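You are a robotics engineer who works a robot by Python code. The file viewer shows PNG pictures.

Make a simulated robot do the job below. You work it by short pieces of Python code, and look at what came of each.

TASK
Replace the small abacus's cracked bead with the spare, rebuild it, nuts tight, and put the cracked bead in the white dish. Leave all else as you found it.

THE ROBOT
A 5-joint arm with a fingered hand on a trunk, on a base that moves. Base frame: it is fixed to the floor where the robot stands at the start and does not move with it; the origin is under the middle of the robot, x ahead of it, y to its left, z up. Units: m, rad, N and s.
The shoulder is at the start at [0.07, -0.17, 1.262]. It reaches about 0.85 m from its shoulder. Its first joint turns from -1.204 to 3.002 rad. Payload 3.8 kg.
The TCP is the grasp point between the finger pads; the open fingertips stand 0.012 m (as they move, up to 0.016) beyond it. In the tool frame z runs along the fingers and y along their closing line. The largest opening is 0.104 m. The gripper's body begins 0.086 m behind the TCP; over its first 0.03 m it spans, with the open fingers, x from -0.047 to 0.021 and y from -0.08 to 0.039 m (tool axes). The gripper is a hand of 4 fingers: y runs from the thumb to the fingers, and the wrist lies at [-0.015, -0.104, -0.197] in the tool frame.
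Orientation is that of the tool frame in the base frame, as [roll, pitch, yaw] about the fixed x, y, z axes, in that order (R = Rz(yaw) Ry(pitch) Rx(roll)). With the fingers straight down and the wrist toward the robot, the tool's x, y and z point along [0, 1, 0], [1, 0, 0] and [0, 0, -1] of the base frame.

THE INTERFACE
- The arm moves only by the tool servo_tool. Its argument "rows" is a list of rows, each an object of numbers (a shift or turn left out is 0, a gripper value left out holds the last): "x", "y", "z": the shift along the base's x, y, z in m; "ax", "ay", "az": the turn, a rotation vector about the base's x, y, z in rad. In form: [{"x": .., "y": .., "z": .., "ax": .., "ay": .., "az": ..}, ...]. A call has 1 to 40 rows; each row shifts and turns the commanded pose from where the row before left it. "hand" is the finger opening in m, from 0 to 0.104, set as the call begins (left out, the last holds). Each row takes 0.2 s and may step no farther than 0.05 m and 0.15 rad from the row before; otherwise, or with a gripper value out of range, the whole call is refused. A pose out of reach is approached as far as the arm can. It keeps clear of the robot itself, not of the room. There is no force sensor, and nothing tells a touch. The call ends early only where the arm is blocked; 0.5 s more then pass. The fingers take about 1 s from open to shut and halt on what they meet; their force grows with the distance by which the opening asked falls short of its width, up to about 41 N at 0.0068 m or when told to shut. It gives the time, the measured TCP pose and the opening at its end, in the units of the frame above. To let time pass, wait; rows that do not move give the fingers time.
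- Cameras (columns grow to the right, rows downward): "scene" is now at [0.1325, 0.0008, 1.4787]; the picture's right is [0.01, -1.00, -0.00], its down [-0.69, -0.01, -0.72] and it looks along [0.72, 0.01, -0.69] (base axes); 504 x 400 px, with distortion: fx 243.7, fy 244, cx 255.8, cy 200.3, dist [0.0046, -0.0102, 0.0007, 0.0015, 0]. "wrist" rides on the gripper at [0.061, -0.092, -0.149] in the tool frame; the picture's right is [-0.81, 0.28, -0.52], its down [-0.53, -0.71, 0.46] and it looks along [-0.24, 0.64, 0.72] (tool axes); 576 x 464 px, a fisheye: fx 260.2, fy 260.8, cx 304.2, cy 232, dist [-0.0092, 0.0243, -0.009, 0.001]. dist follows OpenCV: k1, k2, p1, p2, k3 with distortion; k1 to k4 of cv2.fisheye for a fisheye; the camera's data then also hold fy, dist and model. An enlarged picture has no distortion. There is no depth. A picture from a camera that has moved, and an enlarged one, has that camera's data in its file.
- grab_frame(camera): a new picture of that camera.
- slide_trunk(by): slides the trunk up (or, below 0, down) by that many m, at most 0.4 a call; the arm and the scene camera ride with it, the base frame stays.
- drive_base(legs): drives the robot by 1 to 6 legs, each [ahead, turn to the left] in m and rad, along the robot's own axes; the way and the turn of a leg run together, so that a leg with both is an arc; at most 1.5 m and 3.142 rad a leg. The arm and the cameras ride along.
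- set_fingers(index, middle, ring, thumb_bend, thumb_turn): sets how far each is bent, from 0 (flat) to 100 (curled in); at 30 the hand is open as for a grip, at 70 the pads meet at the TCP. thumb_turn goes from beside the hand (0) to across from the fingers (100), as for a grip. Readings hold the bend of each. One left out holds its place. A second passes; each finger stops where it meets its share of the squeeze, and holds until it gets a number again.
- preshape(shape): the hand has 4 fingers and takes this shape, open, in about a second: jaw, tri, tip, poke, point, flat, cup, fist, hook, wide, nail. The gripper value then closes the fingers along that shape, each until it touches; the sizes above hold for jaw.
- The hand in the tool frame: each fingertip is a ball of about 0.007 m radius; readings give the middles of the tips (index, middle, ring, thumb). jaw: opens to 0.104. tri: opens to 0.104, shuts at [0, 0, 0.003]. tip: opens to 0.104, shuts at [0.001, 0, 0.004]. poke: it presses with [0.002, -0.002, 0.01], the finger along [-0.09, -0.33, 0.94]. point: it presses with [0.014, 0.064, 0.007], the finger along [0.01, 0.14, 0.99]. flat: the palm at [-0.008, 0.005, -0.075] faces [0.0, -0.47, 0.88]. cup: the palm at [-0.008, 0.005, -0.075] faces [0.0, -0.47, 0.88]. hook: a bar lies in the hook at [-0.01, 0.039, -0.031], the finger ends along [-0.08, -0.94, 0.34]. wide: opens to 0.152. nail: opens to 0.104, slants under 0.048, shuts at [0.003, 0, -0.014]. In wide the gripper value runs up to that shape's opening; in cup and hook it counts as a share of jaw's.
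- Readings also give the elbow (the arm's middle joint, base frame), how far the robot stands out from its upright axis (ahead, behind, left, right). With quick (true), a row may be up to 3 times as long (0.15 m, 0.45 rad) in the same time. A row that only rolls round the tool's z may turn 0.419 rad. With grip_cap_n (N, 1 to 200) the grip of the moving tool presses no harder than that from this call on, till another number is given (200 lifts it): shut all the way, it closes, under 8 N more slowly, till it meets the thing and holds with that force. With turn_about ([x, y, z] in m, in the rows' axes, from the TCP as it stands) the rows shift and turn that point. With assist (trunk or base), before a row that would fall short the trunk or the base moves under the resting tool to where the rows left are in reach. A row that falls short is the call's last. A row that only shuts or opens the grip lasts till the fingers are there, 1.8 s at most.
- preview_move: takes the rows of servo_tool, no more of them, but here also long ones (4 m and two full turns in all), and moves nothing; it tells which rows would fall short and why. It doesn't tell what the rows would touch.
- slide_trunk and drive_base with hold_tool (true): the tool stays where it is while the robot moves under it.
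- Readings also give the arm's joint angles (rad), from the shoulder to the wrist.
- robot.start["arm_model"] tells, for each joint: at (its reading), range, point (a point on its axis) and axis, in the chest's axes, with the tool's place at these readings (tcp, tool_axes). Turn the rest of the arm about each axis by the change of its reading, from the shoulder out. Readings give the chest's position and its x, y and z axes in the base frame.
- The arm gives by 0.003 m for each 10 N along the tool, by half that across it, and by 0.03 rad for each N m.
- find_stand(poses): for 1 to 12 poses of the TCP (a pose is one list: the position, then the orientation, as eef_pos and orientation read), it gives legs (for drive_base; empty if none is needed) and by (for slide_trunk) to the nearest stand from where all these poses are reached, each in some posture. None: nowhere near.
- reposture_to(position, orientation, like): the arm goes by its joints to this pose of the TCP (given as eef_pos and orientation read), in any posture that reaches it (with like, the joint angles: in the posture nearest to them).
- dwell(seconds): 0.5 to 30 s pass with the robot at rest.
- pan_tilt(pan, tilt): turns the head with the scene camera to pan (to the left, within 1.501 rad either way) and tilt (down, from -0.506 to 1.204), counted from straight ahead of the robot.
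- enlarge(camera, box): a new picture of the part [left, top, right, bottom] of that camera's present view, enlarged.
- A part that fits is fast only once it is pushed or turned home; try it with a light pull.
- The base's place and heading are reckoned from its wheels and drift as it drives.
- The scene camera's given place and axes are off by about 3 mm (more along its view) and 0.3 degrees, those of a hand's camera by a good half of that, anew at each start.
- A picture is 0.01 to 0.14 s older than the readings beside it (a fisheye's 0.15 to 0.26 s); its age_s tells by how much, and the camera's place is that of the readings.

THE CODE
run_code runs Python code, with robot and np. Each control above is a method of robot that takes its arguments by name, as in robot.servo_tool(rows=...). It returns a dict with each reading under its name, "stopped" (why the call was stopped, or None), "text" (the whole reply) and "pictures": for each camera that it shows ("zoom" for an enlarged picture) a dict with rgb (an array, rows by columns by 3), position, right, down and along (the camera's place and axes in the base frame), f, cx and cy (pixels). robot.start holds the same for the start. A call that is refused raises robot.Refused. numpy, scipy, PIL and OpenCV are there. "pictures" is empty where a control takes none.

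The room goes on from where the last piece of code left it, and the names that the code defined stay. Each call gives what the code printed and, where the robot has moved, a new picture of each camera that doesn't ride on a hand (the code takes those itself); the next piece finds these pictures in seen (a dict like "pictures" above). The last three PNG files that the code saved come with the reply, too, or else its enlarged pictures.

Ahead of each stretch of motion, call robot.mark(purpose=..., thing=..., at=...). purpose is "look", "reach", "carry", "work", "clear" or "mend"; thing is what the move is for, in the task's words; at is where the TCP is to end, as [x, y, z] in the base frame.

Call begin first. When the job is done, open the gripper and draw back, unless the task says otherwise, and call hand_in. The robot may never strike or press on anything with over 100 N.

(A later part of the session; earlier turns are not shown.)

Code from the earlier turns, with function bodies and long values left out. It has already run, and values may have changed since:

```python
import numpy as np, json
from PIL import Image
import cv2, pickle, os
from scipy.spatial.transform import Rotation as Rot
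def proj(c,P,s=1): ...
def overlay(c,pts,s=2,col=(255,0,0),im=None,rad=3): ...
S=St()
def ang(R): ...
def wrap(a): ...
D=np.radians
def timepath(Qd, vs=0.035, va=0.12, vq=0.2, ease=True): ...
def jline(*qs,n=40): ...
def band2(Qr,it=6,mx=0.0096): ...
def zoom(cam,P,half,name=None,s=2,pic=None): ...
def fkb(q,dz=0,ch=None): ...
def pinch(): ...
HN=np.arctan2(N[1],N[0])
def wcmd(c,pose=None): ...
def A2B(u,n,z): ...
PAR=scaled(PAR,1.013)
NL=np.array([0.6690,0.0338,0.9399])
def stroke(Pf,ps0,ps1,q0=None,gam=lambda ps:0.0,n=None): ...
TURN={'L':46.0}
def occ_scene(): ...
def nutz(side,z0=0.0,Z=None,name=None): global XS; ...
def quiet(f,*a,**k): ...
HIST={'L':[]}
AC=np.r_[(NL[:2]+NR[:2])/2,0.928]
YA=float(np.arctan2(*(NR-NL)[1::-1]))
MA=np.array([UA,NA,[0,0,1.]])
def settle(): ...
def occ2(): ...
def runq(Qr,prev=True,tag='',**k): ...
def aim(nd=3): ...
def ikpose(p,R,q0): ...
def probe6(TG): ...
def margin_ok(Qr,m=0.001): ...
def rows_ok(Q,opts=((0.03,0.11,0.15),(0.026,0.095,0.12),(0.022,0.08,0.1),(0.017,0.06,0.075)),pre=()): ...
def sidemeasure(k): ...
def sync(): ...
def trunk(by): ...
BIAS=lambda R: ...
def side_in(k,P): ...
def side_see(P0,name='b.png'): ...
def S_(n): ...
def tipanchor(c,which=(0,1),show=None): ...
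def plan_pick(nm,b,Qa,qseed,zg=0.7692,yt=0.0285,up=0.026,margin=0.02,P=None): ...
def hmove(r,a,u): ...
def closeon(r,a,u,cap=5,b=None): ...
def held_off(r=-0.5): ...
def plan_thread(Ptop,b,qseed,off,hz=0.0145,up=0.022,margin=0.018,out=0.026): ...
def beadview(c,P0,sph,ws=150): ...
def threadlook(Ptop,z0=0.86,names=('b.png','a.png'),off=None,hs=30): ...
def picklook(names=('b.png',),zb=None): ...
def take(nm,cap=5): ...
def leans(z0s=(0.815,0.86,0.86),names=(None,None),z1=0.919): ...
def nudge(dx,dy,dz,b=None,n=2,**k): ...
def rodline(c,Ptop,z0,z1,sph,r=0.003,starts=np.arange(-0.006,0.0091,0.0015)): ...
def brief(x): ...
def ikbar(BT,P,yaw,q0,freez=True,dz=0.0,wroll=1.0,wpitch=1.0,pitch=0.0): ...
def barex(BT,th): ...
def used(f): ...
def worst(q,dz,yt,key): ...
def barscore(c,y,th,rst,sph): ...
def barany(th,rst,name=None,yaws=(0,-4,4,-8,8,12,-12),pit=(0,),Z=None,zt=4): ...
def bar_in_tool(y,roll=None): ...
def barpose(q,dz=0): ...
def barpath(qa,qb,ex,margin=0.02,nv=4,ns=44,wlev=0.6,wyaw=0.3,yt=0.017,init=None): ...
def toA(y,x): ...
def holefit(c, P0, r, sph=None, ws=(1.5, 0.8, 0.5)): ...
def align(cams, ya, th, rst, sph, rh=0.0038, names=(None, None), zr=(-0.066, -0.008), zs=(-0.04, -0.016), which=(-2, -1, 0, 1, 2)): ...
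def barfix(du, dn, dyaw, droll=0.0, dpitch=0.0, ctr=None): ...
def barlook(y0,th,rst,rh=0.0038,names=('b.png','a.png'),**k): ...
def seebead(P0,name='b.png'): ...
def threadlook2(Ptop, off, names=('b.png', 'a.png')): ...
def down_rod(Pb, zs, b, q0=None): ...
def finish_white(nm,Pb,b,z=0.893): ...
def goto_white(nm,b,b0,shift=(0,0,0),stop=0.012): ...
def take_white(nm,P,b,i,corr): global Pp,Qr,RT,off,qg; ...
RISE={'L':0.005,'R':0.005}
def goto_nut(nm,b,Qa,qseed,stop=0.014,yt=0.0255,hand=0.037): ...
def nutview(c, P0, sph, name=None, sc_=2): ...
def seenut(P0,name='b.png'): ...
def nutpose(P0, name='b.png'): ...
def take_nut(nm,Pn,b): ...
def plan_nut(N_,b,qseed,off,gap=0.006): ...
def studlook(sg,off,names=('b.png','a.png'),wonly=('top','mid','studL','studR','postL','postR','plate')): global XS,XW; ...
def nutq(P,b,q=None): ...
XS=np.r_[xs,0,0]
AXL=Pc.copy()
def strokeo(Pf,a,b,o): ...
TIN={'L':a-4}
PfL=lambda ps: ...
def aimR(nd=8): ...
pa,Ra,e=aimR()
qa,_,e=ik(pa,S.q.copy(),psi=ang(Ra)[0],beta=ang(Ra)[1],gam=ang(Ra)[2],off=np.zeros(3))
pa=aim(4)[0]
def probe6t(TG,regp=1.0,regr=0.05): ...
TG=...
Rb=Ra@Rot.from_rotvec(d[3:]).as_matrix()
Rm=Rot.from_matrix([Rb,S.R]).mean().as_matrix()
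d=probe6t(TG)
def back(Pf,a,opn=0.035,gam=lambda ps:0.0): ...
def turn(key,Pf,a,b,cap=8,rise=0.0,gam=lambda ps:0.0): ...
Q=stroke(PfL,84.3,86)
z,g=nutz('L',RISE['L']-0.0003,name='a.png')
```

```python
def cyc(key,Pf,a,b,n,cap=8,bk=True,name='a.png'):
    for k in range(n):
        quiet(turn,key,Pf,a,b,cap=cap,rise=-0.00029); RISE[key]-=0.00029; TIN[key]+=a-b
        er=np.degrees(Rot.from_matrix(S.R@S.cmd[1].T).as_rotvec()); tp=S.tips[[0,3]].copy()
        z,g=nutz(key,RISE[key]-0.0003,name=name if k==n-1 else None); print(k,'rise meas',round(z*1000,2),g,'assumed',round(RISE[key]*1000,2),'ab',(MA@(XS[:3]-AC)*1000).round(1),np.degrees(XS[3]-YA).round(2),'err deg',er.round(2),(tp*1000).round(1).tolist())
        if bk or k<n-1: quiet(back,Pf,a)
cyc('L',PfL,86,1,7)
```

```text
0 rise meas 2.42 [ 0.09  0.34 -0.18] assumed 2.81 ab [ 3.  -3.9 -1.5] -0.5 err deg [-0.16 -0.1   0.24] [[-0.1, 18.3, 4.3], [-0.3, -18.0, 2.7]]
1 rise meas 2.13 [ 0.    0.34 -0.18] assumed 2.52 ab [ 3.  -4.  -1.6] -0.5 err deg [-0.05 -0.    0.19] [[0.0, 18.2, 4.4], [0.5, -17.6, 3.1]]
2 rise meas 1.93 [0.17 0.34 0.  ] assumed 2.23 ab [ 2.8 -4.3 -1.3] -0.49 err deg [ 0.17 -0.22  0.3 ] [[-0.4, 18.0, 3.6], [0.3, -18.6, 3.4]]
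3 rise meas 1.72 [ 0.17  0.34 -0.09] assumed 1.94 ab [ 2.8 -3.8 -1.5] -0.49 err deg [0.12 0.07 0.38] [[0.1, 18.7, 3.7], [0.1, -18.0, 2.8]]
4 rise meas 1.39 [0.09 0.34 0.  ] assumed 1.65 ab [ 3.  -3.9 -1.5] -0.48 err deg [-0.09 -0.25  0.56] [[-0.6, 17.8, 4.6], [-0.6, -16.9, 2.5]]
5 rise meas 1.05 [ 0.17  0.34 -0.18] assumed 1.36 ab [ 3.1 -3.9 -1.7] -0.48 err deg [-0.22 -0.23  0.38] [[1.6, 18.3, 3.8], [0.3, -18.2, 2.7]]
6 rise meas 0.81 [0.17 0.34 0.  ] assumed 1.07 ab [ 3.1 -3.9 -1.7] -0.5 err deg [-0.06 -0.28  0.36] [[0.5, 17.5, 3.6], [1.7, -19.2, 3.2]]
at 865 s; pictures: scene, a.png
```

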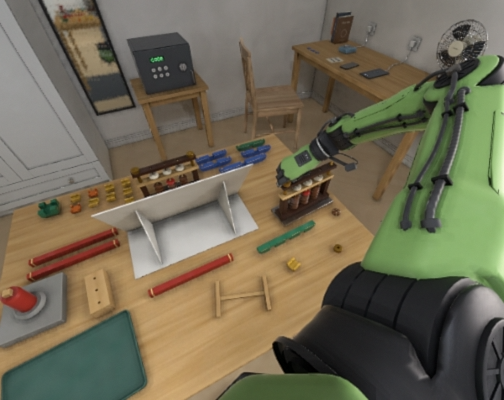

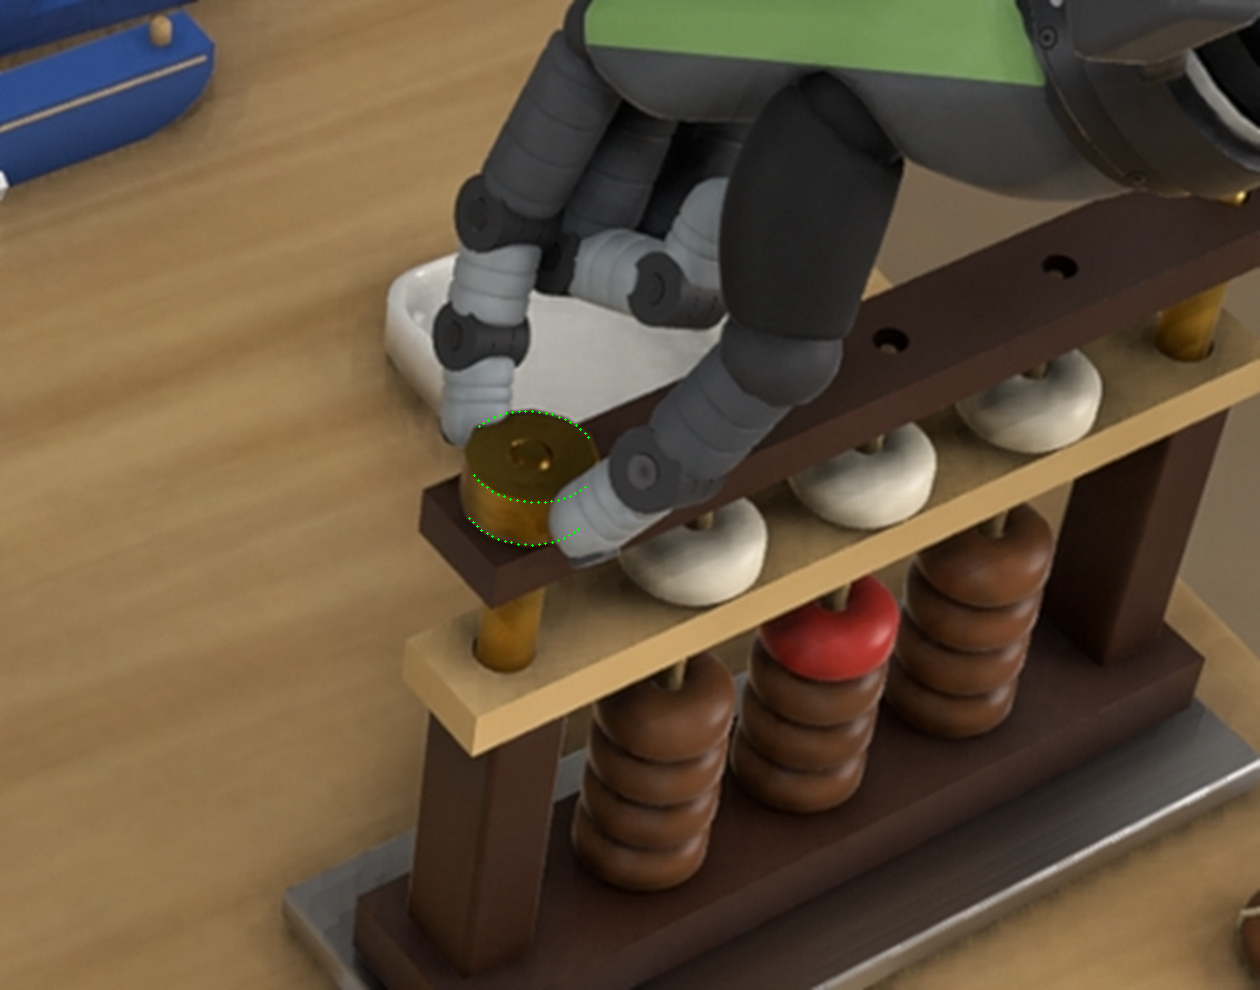

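```python
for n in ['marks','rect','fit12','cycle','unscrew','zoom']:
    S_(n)
print(TURN,TIN,PAR)
Z=zoom('scene',A2B(-0.073,0,0.008)+XS[:3]-AC,14); Image.fromarray(Z['rgb']).resize((1008,800),Image.LANCZOS).save('a.png')
W=zoom('wrist',NL,45); Image.fromarray(W['rgb']).resize((1008,812),Image.LANCZOS).save('b.png')
```

```text
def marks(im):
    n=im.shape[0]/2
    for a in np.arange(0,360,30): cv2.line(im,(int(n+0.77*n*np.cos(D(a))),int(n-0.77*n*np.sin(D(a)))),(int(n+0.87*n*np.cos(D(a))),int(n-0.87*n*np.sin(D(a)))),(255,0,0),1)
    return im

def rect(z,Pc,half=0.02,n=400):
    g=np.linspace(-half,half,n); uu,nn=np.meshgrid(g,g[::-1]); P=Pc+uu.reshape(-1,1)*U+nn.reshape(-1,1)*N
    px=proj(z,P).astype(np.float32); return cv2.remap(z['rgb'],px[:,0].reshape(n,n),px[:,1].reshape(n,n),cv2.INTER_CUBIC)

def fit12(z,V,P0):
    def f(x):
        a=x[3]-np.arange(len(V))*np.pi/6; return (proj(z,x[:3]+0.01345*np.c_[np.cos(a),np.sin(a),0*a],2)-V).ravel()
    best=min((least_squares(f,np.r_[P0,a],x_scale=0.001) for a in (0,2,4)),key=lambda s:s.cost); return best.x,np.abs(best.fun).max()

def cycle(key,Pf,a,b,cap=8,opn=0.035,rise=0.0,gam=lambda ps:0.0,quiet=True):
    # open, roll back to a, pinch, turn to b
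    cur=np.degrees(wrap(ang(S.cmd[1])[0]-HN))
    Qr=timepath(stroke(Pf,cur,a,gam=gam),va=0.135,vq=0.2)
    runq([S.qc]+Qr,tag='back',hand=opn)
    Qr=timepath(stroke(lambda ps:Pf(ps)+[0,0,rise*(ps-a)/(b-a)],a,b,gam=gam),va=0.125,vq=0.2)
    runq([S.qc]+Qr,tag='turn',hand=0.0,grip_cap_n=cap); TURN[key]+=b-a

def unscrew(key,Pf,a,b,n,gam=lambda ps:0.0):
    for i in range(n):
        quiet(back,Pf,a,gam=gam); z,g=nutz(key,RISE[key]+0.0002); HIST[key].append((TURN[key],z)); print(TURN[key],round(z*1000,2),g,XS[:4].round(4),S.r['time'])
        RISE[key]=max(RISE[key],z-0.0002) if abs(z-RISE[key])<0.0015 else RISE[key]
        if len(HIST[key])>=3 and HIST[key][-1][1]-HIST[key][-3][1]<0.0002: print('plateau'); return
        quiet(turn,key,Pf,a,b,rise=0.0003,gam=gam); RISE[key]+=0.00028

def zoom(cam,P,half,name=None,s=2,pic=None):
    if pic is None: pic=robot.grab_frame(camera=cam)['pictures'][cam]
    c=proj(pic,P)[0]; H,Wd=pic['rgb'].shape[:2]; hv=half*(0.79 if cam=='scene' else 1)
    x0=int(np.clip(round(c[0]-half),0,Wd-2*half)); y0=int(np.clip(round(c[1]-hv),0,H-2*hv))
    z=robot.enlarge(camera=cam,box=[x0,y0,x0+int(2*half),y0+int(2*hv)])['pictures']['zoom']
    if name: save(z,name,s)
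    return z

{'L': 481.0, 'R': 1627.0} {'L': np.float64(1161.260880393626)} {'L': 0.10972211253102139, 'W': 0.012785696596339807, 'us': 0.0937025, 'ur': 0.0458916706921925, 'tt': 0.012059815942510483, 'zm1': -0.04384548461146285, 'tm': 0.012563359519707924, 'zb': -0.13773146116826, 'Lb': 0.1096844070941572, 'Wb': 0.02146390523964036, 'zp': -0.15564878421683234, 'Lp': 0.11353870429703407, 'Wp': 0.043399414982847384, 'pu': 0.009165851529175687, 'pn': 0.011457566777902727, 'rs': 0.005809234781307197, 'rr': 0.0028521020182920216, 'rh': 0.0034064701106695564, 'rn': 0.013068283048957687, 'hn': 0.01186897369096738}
at 865 s; pictures: a.png, b.png
```

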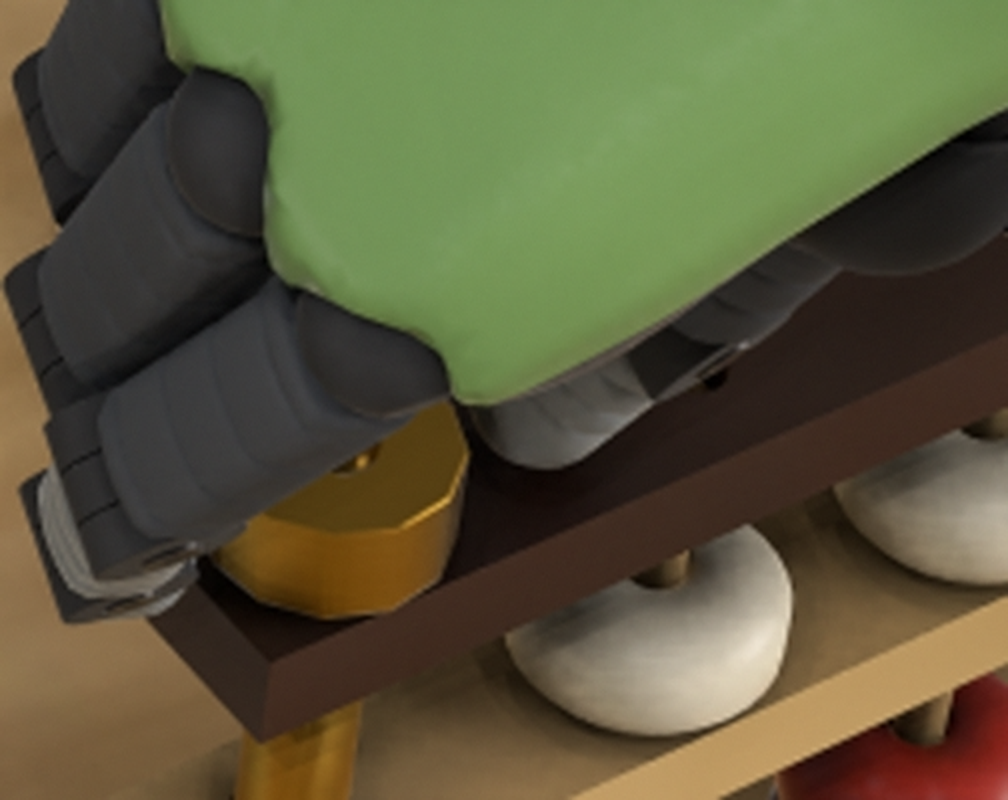

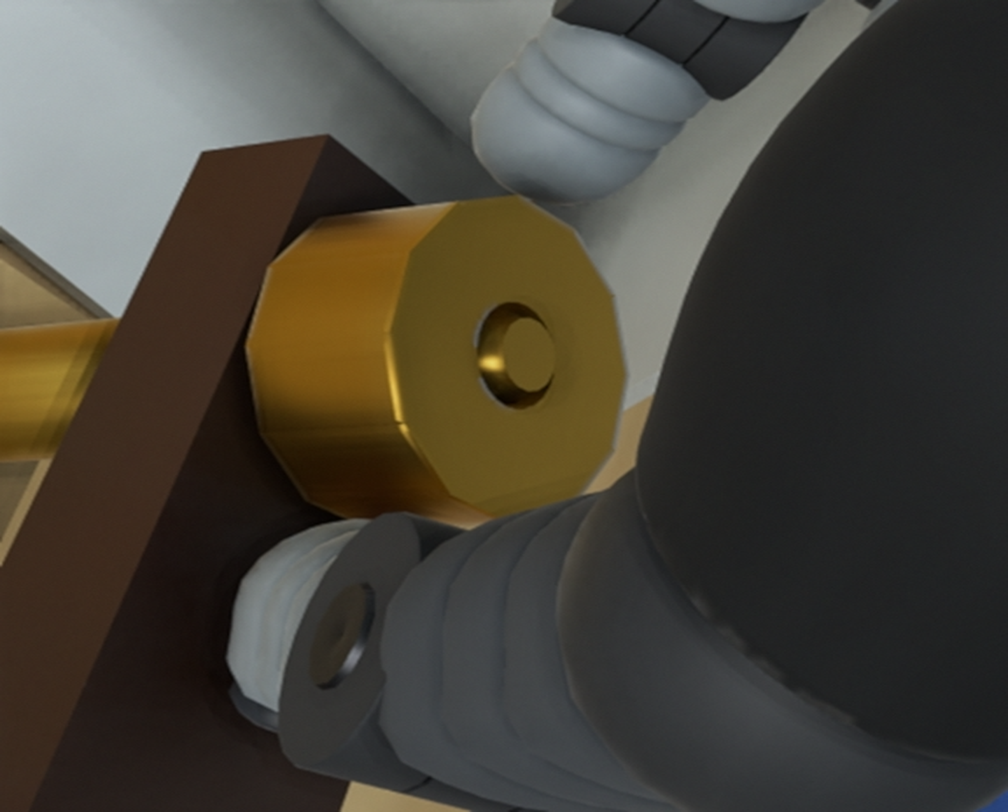

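```python
from scipy.ndimage import map_coordinates
def nutang(Pt,name=None,pic=None):
    c=wcmd(zoom('wrist',Pt,45)) if pic is None else pic
    im=cv2.GaussianBlur(c['rgb'].astype(np.float32),(0,0),0.7); ho=occ2()
    def outline(x,n=10):
        k=np.arange(12)[:,None]; s=np.linspace(0.12,0.88,n)[None]
        a0=x[3]+k*np.pi/6; a1=a0+np.pi/6; r=x[4]
        X=r*((1-s)*np.cos(a0)+s*np.cos(a1)); Y=r*((1-s)*np.sin(a0)+s*np.sin(a1)); an=(a0+np.pi/12)+0*s
        return np.c_[x[0]+X.ravel(),x[1]+Y.ravel(),0*X.ravel()+x[2]],np.c_[np.cos(an).ravel(),np.sin(an).ravel(),0*an.ravel()]
    def score(x):
        P,nr=outline(x); a=proj(c,P-0.00035*nr); b=proj(c,P+0.00035*nr)
        va=np.stack([map_coordinates(im[...,k],a[:,::-1].T,order=1) for k in range(3)],1); vb=np.stack([map_coordinates(im[...,k],b[:,::-1].T,order=1) for k in range(3)],1)
        return np.sqrt(np.linalg.norm(va-vb,axis=1)).mean()
    from scipy.optimize import minimize
    best=[]
    G=[(score(np.r_[Pt[0]+dx,Pt[1]+dy,Pt[2],a,0.0131]),dx,dy,a) for dx in np.arange(-3,3.1,0.5)*1e-3 for dy in np.arange(-3,3.1,0.5)*1e-3 for a in D(np.array([0,10,20.]))]
    for s_,dx,dy,a in sorted(G)[::-1][:6]:
        f=lambda y:-score(np.r_[Pt[0]+y[0]*1e-3,Pt[1]+y[1]*1e-3,Pt[2],y[2]*0.1,0.0131+y[3]*1e-3])
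        r=minimize(f,[dx*1e3,dy*1e3,a*10,0],method='Nelder-Mead',options=dict(initial_simplex=np.r_[[[dx*1e3,dy*1e3,a*10,0]],np.array([dx*1e3,dy*1e3,a*10,0])+np.diag([0.3,0.3,0.6,0.2])],xatol=0.01,fatol=1e-3)); best.append((r.fun,*r.x))
    f_,dx,dy,a,dr=min(best); x=np.r_[Pt[0]+dx*1e-3,Pt[1]+dy*1e-3,Pt[2],a*0.1,0.0131+dr*1e-3]
    if name:
        a_=x[3]+np.arange(12)*np.pi/6; Image.fromarray(overlay(c,np.c_[x[0]+x[4]*np.cos(a_),x[1]+x[4]*np.sin(a_),0*a_+x[2]],1.5,(0,255,0),rad=2)).save(name)
    return round(np.degrees(x[3])%30,1),round(-f_,2),np.round([dx,dy,dr],2),c
topL=lambda: np.r_[AXL[:2],NL[2]+RISE['L']-0.0003]
print(nutang(topL(),'b.png')[:3])
for k in range(2):
    cyc('L',PfL,86,1,1,cap=12,name=None); settle(); print('  angle',nutang(topL(),'a.png' if k else 'c.png')[:3])
```

```text
(np.float64(2.8), np.float64(7.44), array([-0.17,  0.32,  0.22]))
0 rise meas 0.56 [0.17 0.34 0.  ] assumed 0.78 ab [ 2.7 -4.2 -1.1] -0.46 err deg [-0.04 -0.07  0.21] [[0.8, 18.8, 4.2], [0.3, -18.4, 3.4]]
  angle (np.float64(29.3), np.float64(7.68), array([0.6 , 1.01, 0.22]))
0 rise meas 0.23 [0.09 0.34 0.  ] assumed 0.49 ab [ 2.8 -3.8 -1.5] -0.44 err deg [-0.21 -0.01  0.35] [[-0.2, 16.4, 4.5], [1.2, -17.8, 3.1]]
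  angle (np.float64(8.8), np.float64(7.65), array([-0.09,  0.81,  0.22]))
at 885 s; pictures: scene, b.png, c.png, a.png
```

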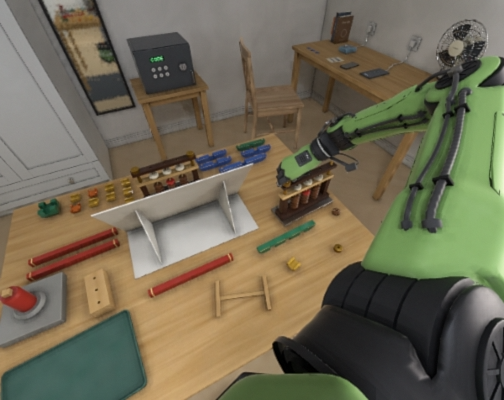

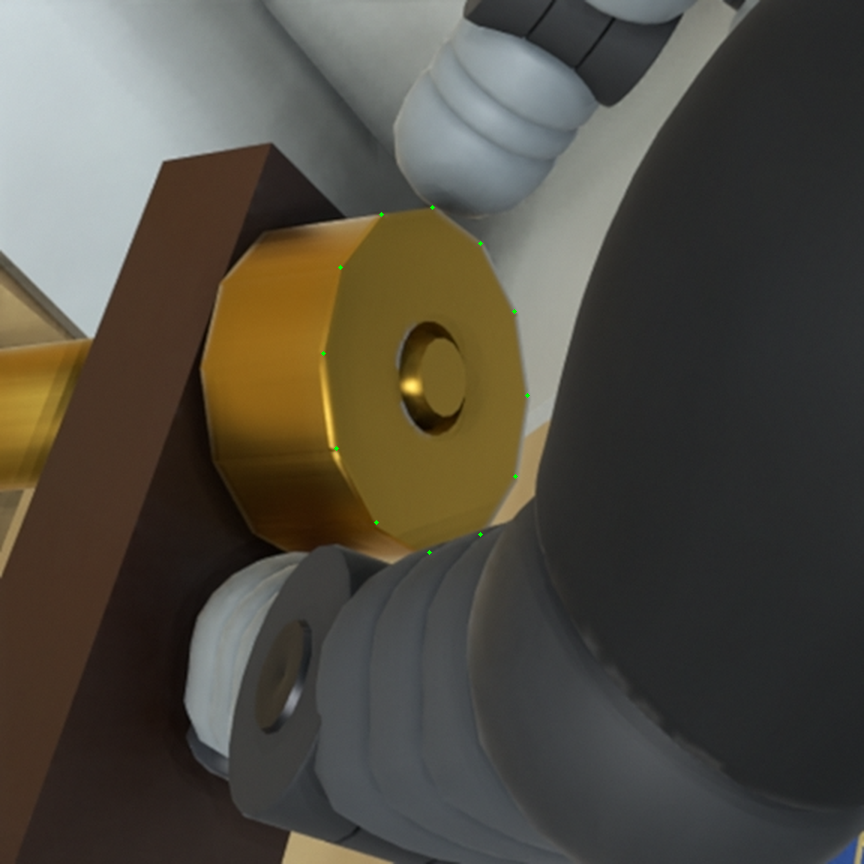

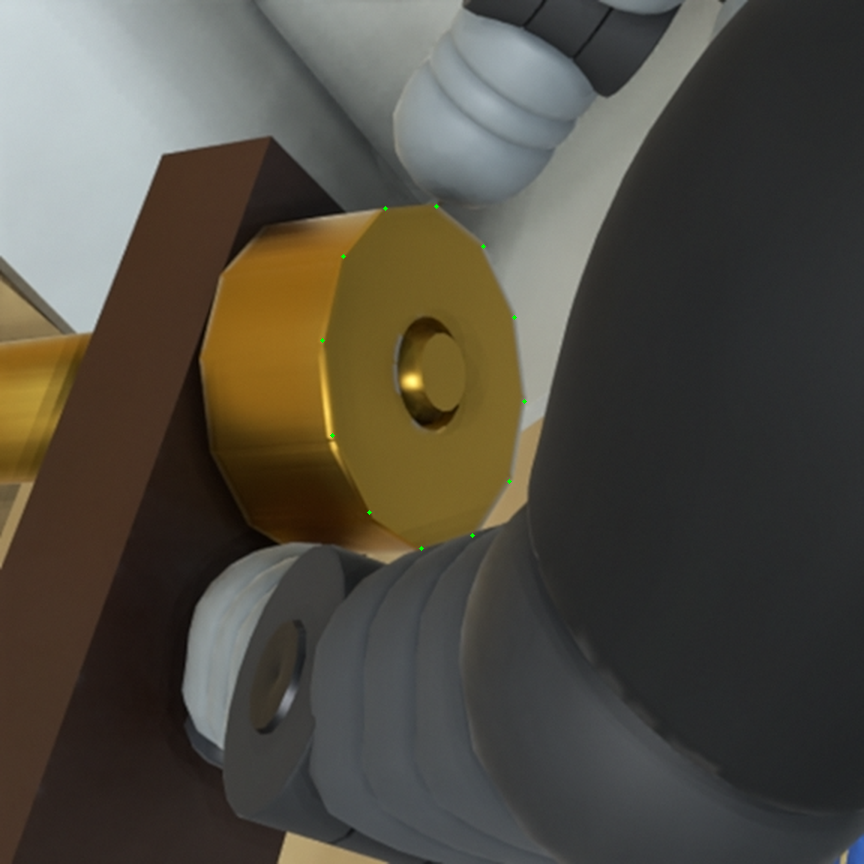

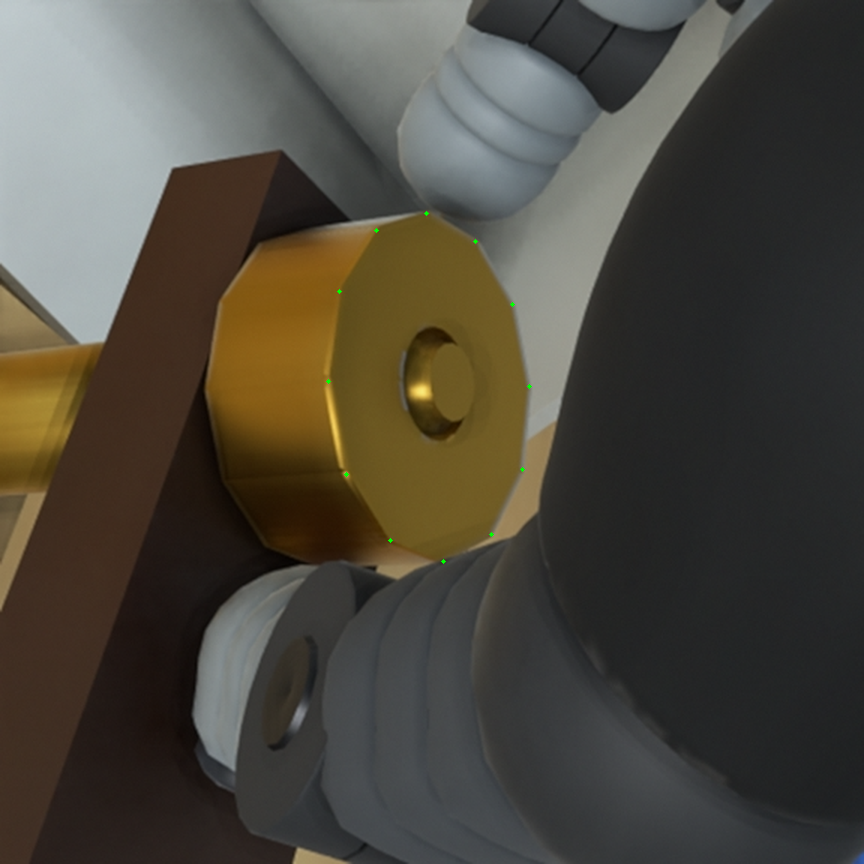

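```python
print([(round(a),round(b*1000,2)) for a,b in HIST['L']]); print([(round(a),round(b*1000,2)) for a,b in HIST['R']])
cyc('L',PfL,86,1,1,cap=12,name='b.png'); RISE['L']=max(RISE['L'],0.0003); settle(); print('  angle',nutang(topL(),'a.png')[:3])
```

```text
[(378, np.float64(1.12)), (465, np.float64(1.4)), (552, np.float64(1.6)), (639, np.float64(2.0)), (726, np.float64(2.37)), (813, np.float64(2.61)), (900, np.float64(2.93)), (987, np.float64(3.17)), (1074, np.float64(3.49)), (1161, np.float64(3.77)), (1248, np.float64(3.97)), (1335, np.float64(4.37)), (1422, np.float64(4.57)), (1509, np.float64(4.76))]
[(76, np.float64(0.37)), (160, np.float64(0.64)), (244, np.float64(0.84)), (328, np.float64(0.95)), (412, np.float64(1.36)), (496, np.float64(1.43)), (580, np.float64(1.92)), (664, np.float64(2.29)), (748, np.float64(2.48)), (832, np.float64(2.76)), (916, np.float64(3.09)), (1000, np.float64(3.24)), (1084, np.float64(3.56)), (1168, np.float64(3.76)), (1252, np.float64(4.2)), (1336, np.float64(4.28)), (1420, np.float64(4.43)), (1504, np.float64(4.88))]
0 rise meas -0.19 [ 0.    0.34 -0.18] assumed 0.2 ab [ 2.4 -4.5 -0.6] -0.43 err deg [-0.06 -0.22  0.61] [[-0.1, 17.4, 3.8], [-0.2, -18.1, 3.4]]
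  angle (np.float64(12.5), np.float64(8.21), array([0.18, 0.43, 0.16]))
at 894 s; pictures: scene, b.png, a.png
```

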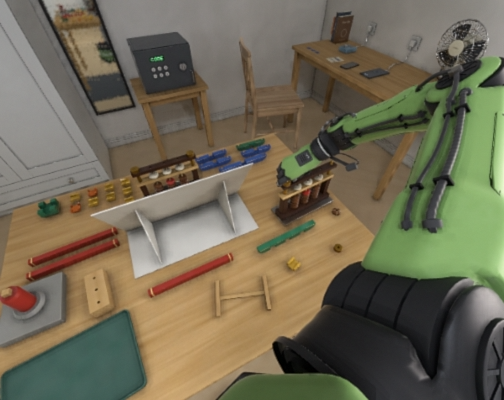

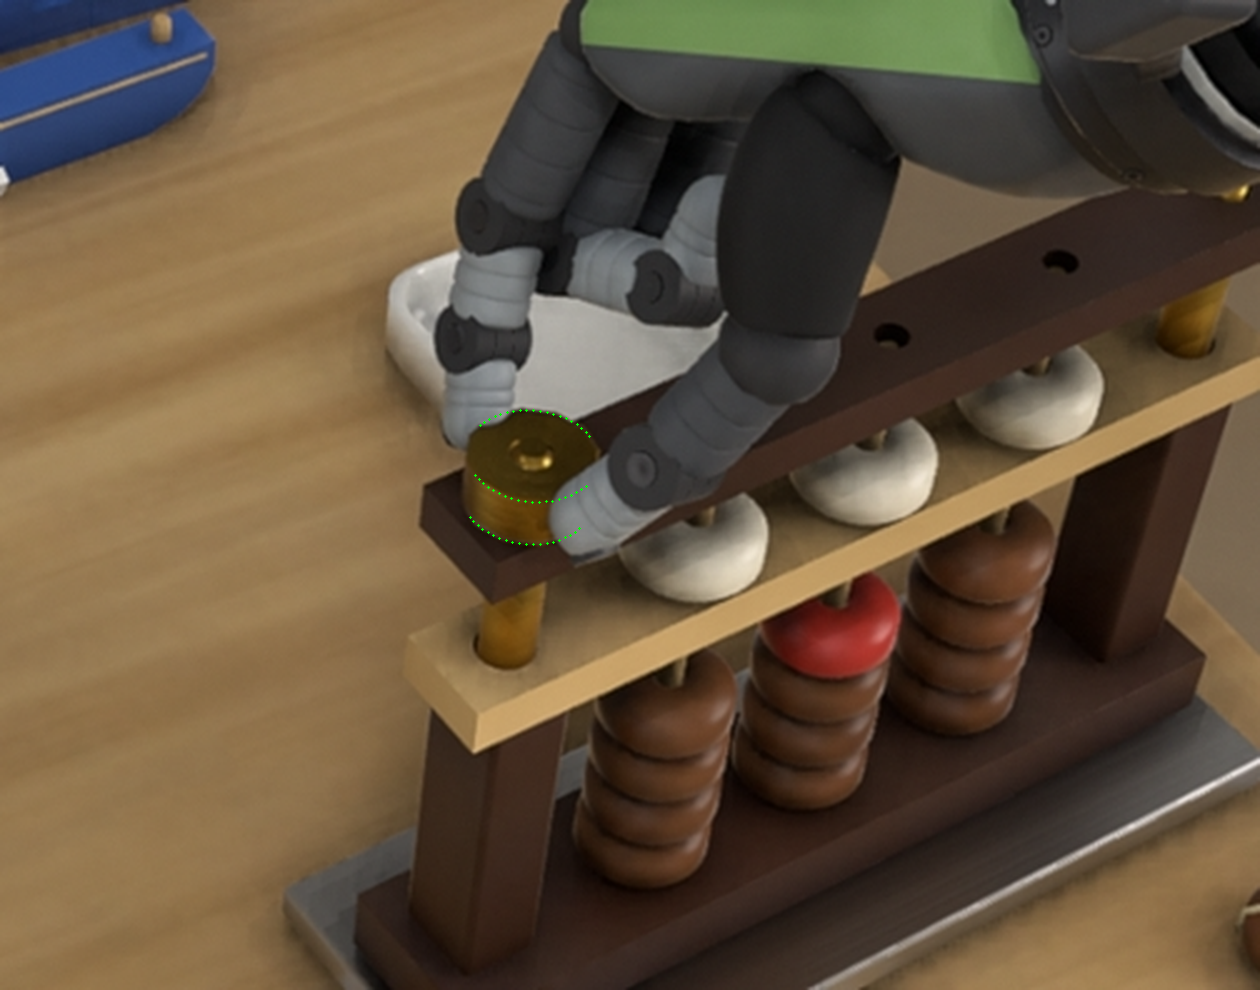

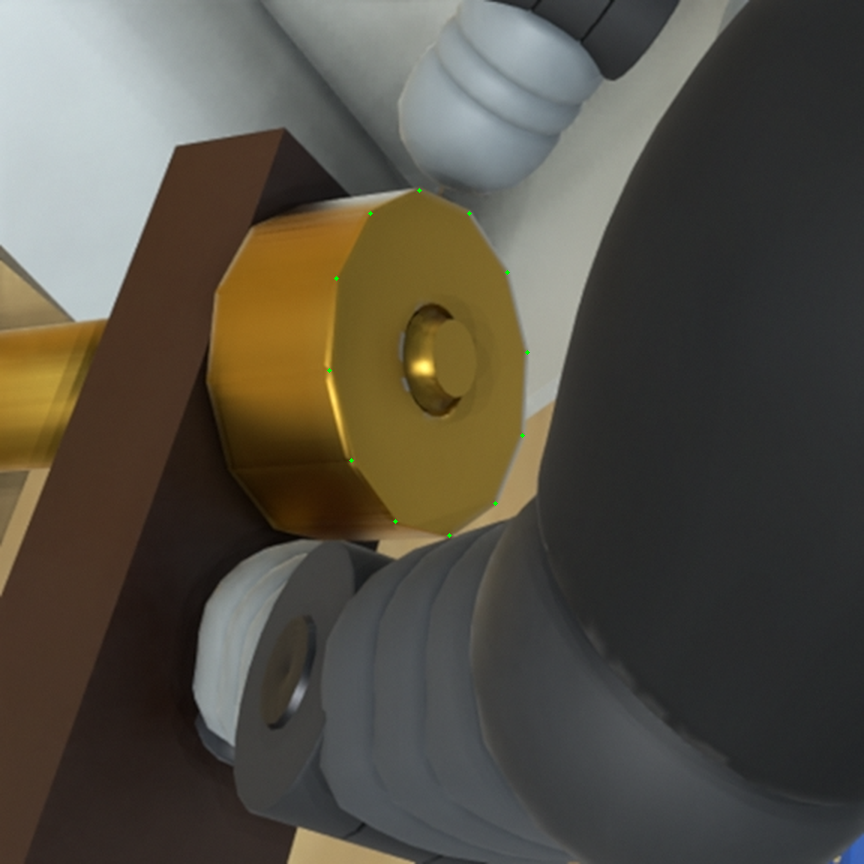

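```python
RISE['L']=0.0003
cyc('L',PfL,86,1,1,cap=12,name='b.png'); RISE['L']=0.0002; settle(); print('  angle',nutang(topL(),'a.png')[:3])
```

```text
0 rise meas -0.29 [0.   0.34 0.  ] assumed 0.01 ab [ 2.5 -4.4 -0.9] -0.47 err deg [ 0.1  -0.22  0.22] [[1.5, 18.1, 3.0], [0.1, -17.8, 2.3]]
  angle (np.float64(17.8), np.float64(7.57), array([ 0.37, -0.33,  0.14]))
at 903 s; pictures: scene, b.png, a.png
```

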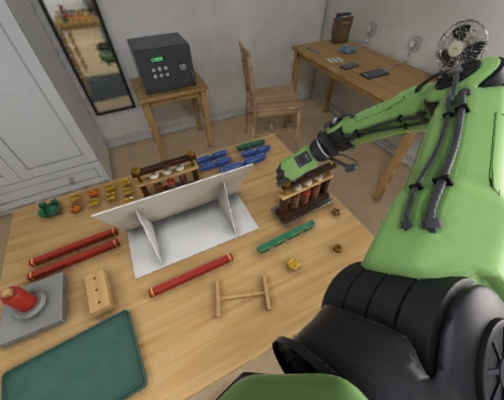

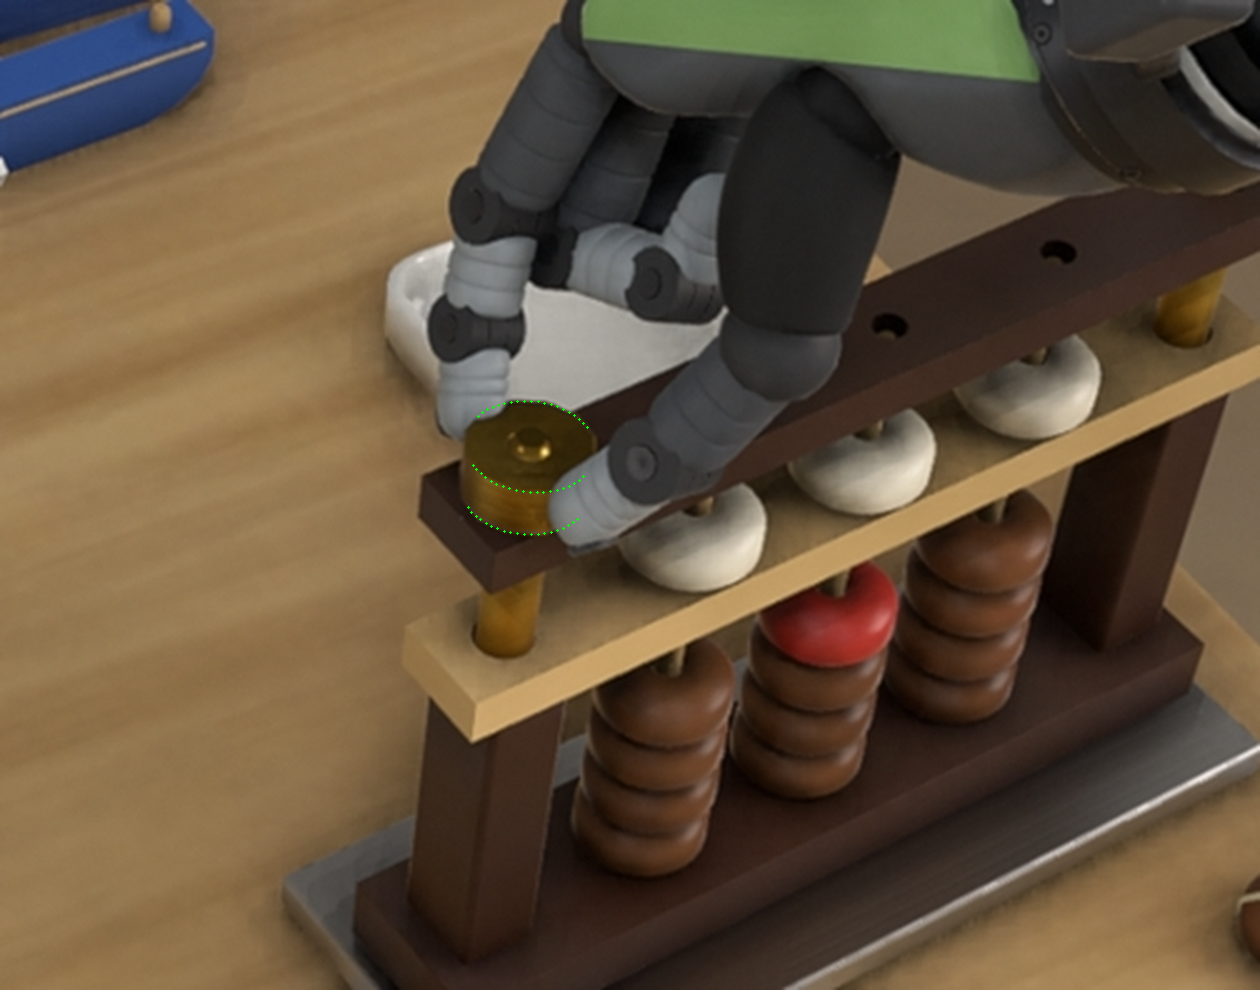

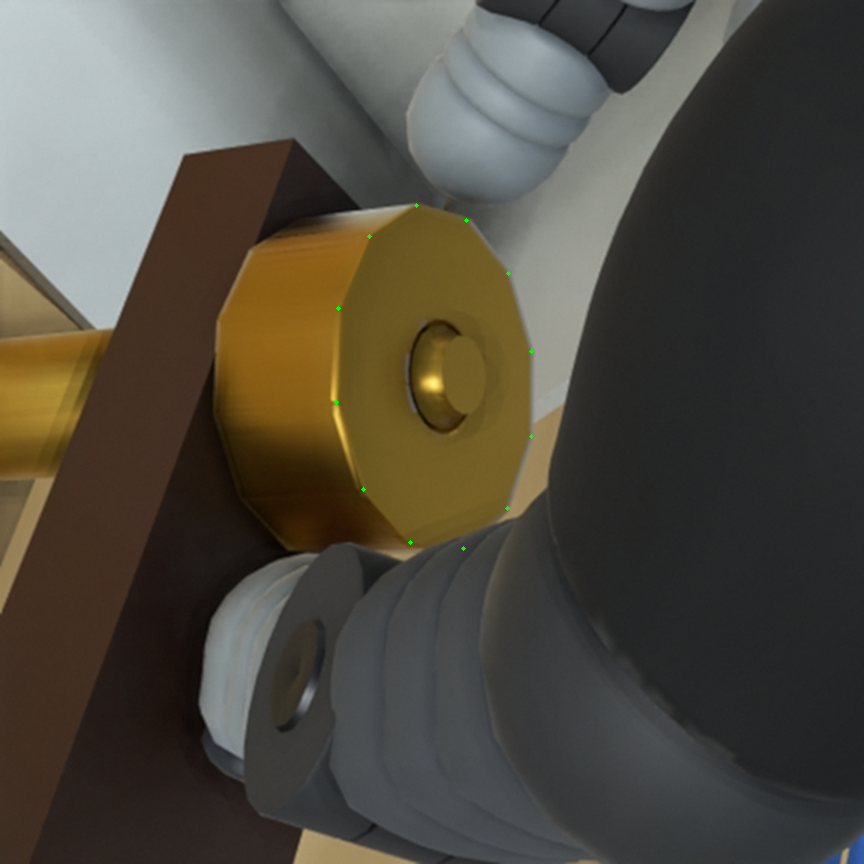

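```python
import os,glob
fs=sorted(glob.glob('*.png'),key=os.path.getmtime); print(os.getcwd(),len(fs)); print(fs[:150])
```

```text
/workdir/runs/start0 7
['w.png', 's.png', 't.png', 'd.png', 'c.png', 'b.png', 'a.png']
at 903 s; pictures: none, as the robot has not moved
```

```python
def ispic(v): return isinstance(v,dict) and 'rgb' in v
out=[]
for k,v in list(globals().items()):
    if ispic(v): out.append((k,v))
    elif isinstance(v,(list,tuple)) and len(v)<50:
        out+= [(f'{k}[{i}]',x) for i,x in enumerate(v) if ispic(x)]
    elif isinstance(v,dict) and not k.startswith('_'):
        out+= [(f'{k}[{i}]',x) for i,x in v.items() if ispic(x)]
print([(k,v['rgb'].shape[:2],round(float(v['f']))) for k,v in out])
ims=[]
for k,v in out:
    try:
        px=proj(v,NL)[0]; H,Wd=v['rgb'].shape[:2]; dist_=np.linalg.norm(np.array(v['position'])-NL); r=v['f']*0.03/dist_
        if 0<px[0]<Wd and 0<px[1]<H and r>35:
            im=Image.fromarray(v['rgb']).crop((int(px[0]-r),int(px[1]-r),int(px[0]+r),int(px[1]+r))).resize((240,240),Image.LANCZOS); a=np.array(im); cv2.putText(a,k,(3,14),0,0.5,(255,255,0),1); ims.append(a)
    except Exception as e: pass
print(len(ims)); ims=ims[:36]
while len(ims)%6: ims.append(ims[0]*0)
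Image.fromarray(np.vstack([np.hstack(ims[i:i+6]) for i in range(0,len(ims),6)])).save('a.png')
```

```text
[('seen[scene]', (400, 504), 244), ('S1', (400, 504), 244), ('Z1', (396, 504), 872), ('Z2', (396, 504), 1022), ('Z3', (396, 504), 1010), ('ZW0', (576, 576), 307), ('Z0', (396, 504), 1207), ('c', (396, 504), 1463), ('S0', (400, 504), 244), ('pm[Z]', (576, 576), 433), ('ZB', (576, 576), 296), ('ZS', (396, 504), 1282), ('W0', (464, 576), 260), ('S2', (400, 504), 244), ('S3', (400, 504), 244), ('W1', (464, 576), 260), ('S4', (400, 504), 244), ('ZH', (396, 504), 1205), ('ZF', (576, 576), 684), ('ZH2', (396, 504), 2412), ('Z4', (396, 504), 1013), ('Z5', (576, 576), 376), ('Za', (396, 504), 1223), ('Zb', (576, 576), 551), ('Za2', (396, 504), 1117), ('Zb2', (576, 576), 675), ('Zs', (396, 504), 1339), ('Zb_g', (576, 576), 1150), ('z2', (576, 576), 1144), ('SA', (400, 504), 244), ('ZA', (396, 504), 1120), ('W2', (464, 576), 260), ('ZAw', (576, 576), 302), ('views[0]', (396, 504), 1207), ('views[1]', (396, 504), 1010), ('views[2]', (396, 504), 1013), ('views[3]', (396, 504), 1120), ('views[4]', (576, 576), 307), ('views[5]', (576, 576), 302), ('W3', (464, 576), 260), ('z3', (576, 576), 1144), ('W4', (464, 576), 260), ('zn', (576, 576), 1400), ('Zc', (396, 504), 2054), ('zA', (576, 576), 1400), ('sA', (396, 504), 1359), ('zB', (576, 576), 1400), ('sB', (396, 504), 1359), ('zC', (576, 576), 1400), ('sC', (396, 504), 2049), ('Zw', (576, 576), 1264), ('cw', (576, 576), 1100), ('cs', (396, 504), 3074), ('ZW', (576, 576), 433), ('Z', (396, 504), 3704), ('r_[0]', (576, 576), 433), ('r_[1]', (396, 504), 1282), ('Zt', (396, 504), 2052), ('ZR3', (396, 504), 1463), ('cw2', (576, 576), 433), ('cs2', (396, 504), 1282), ('pt[Z]', (576, 576), 433), ('ZTOP', (396, 504), 1339), ('W', (576, 576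), 1562)]
25
at 903 s; pictures: a.png
```

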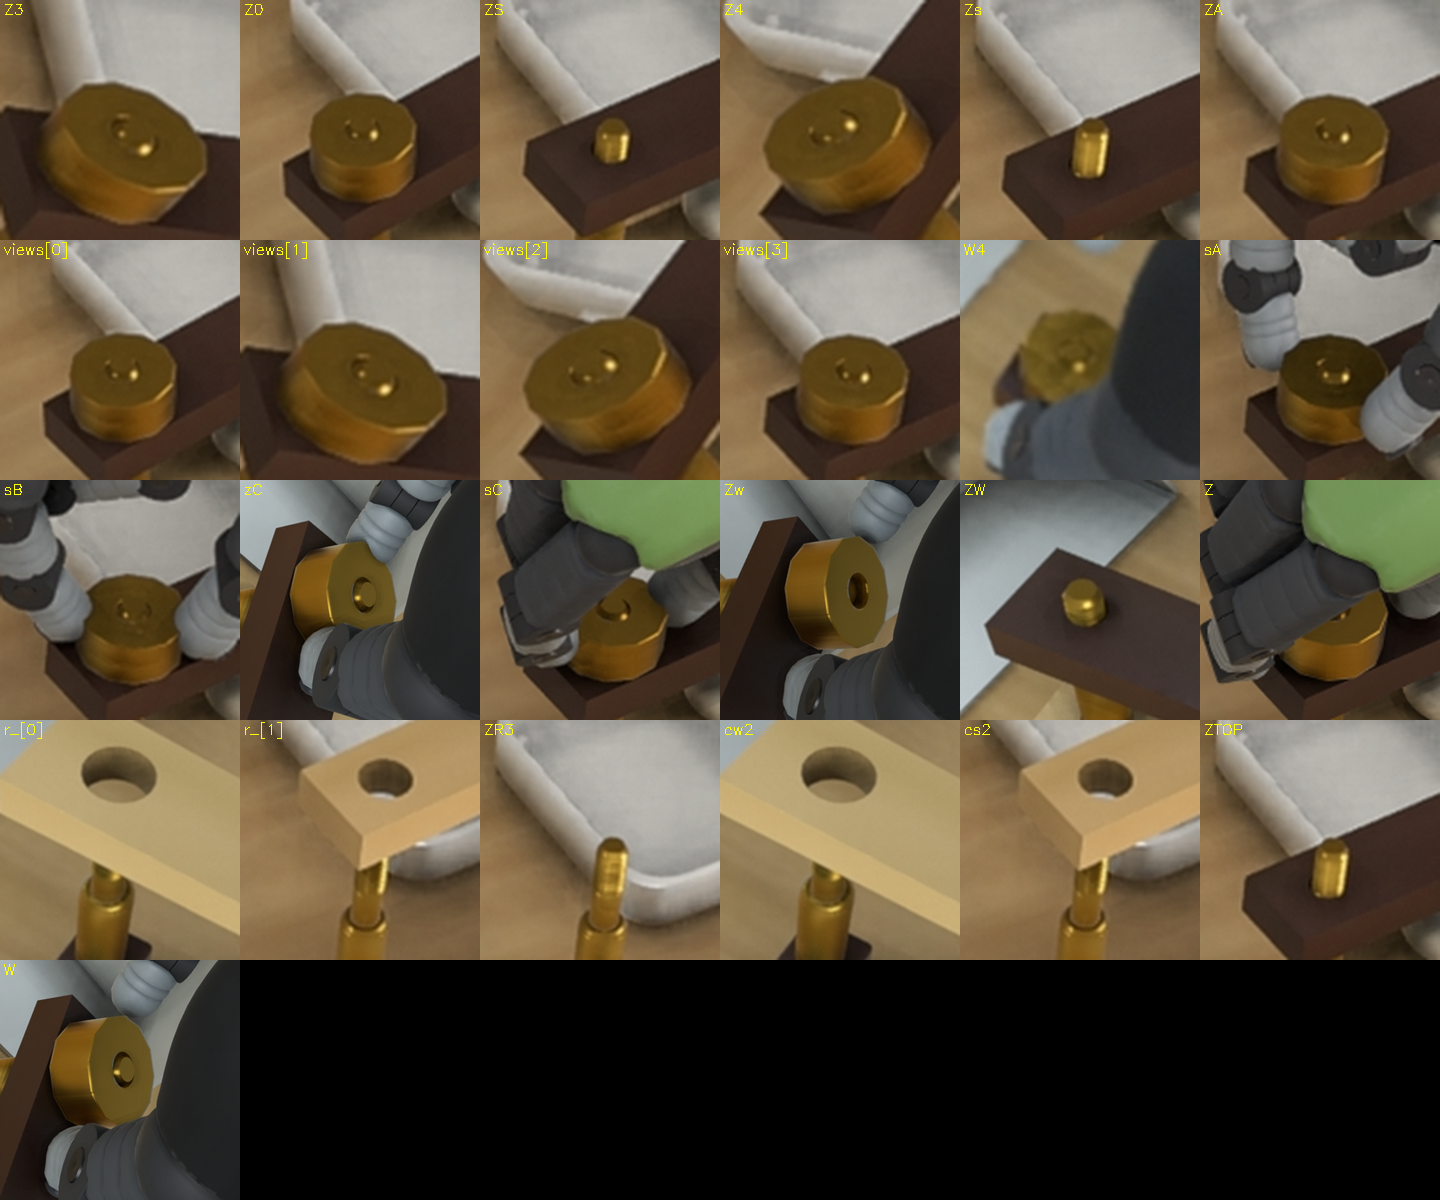

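```python
XS0=XS.copy(); _o=occ_scene; occ_scene=lambda: np.array([[0,0,0,0.001]])
for nm in ('ZA','sA','sB'):
    try: print(nm,nutz('L',0.0,Z=globals()[nm]))
    except Exception as e: print(nm,e)
    XS=XS0.copy()
occ_scene=_o
RISE['L']=0.0002
cyc('L',PfL,86,1,1,cap=12,name='b.png'); RISE['L']=0.0001; settle(); print('  angle',nutang(topL()-[0,0,0.0003],'a.png')[:3])
```

```text
ZA (np.float64(0.00023692921901633177), array([0.  , 0.47, 0.  ]))
sA (np.float64(-5.575208286580972e-05), array([ 0.1 ,  0.39, -0.2 ]))
sB (np.float64(9.122829000681998e-05), array([ 0.  ,  0.39, -0.2 ]))
0 rise meas -0.39 [0.   0.35 0.  ] assumed -0.09 ab [ 2.7 -4.2 -1.3] -0.49 err deg [-0.1  -0.39  0.16] [[0.0, 17.4, 4.5], [-1.5, -16.8, 2.5]]
Traceback (most recent call last):
  File "code296", line 6, in cyc
    if bk or k<n-1: quiet(back,Pf,a)
                    ~~~~~^^^^^^^^^^^
  File "code76", line 5, in quiet
    with contextlib.redirect_stdout(b): out=f(*a,**k)
                                            ~^^^^^^^^
  File "code295", line 4, in back
    Qr=rows_ok(Q,opts=((0.035,0.135,0.22),(0.035,0.12,0.18),(0.03,0.1,0.15)),pre=[S.qc]); runq(Qr,tag='back',hand=opn)
  File "code182", line 13, in rows_ok
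    raise RuntimeError('no rows')
RuntimeError: no rows
at 907 s; pictures: scene, b.png
```

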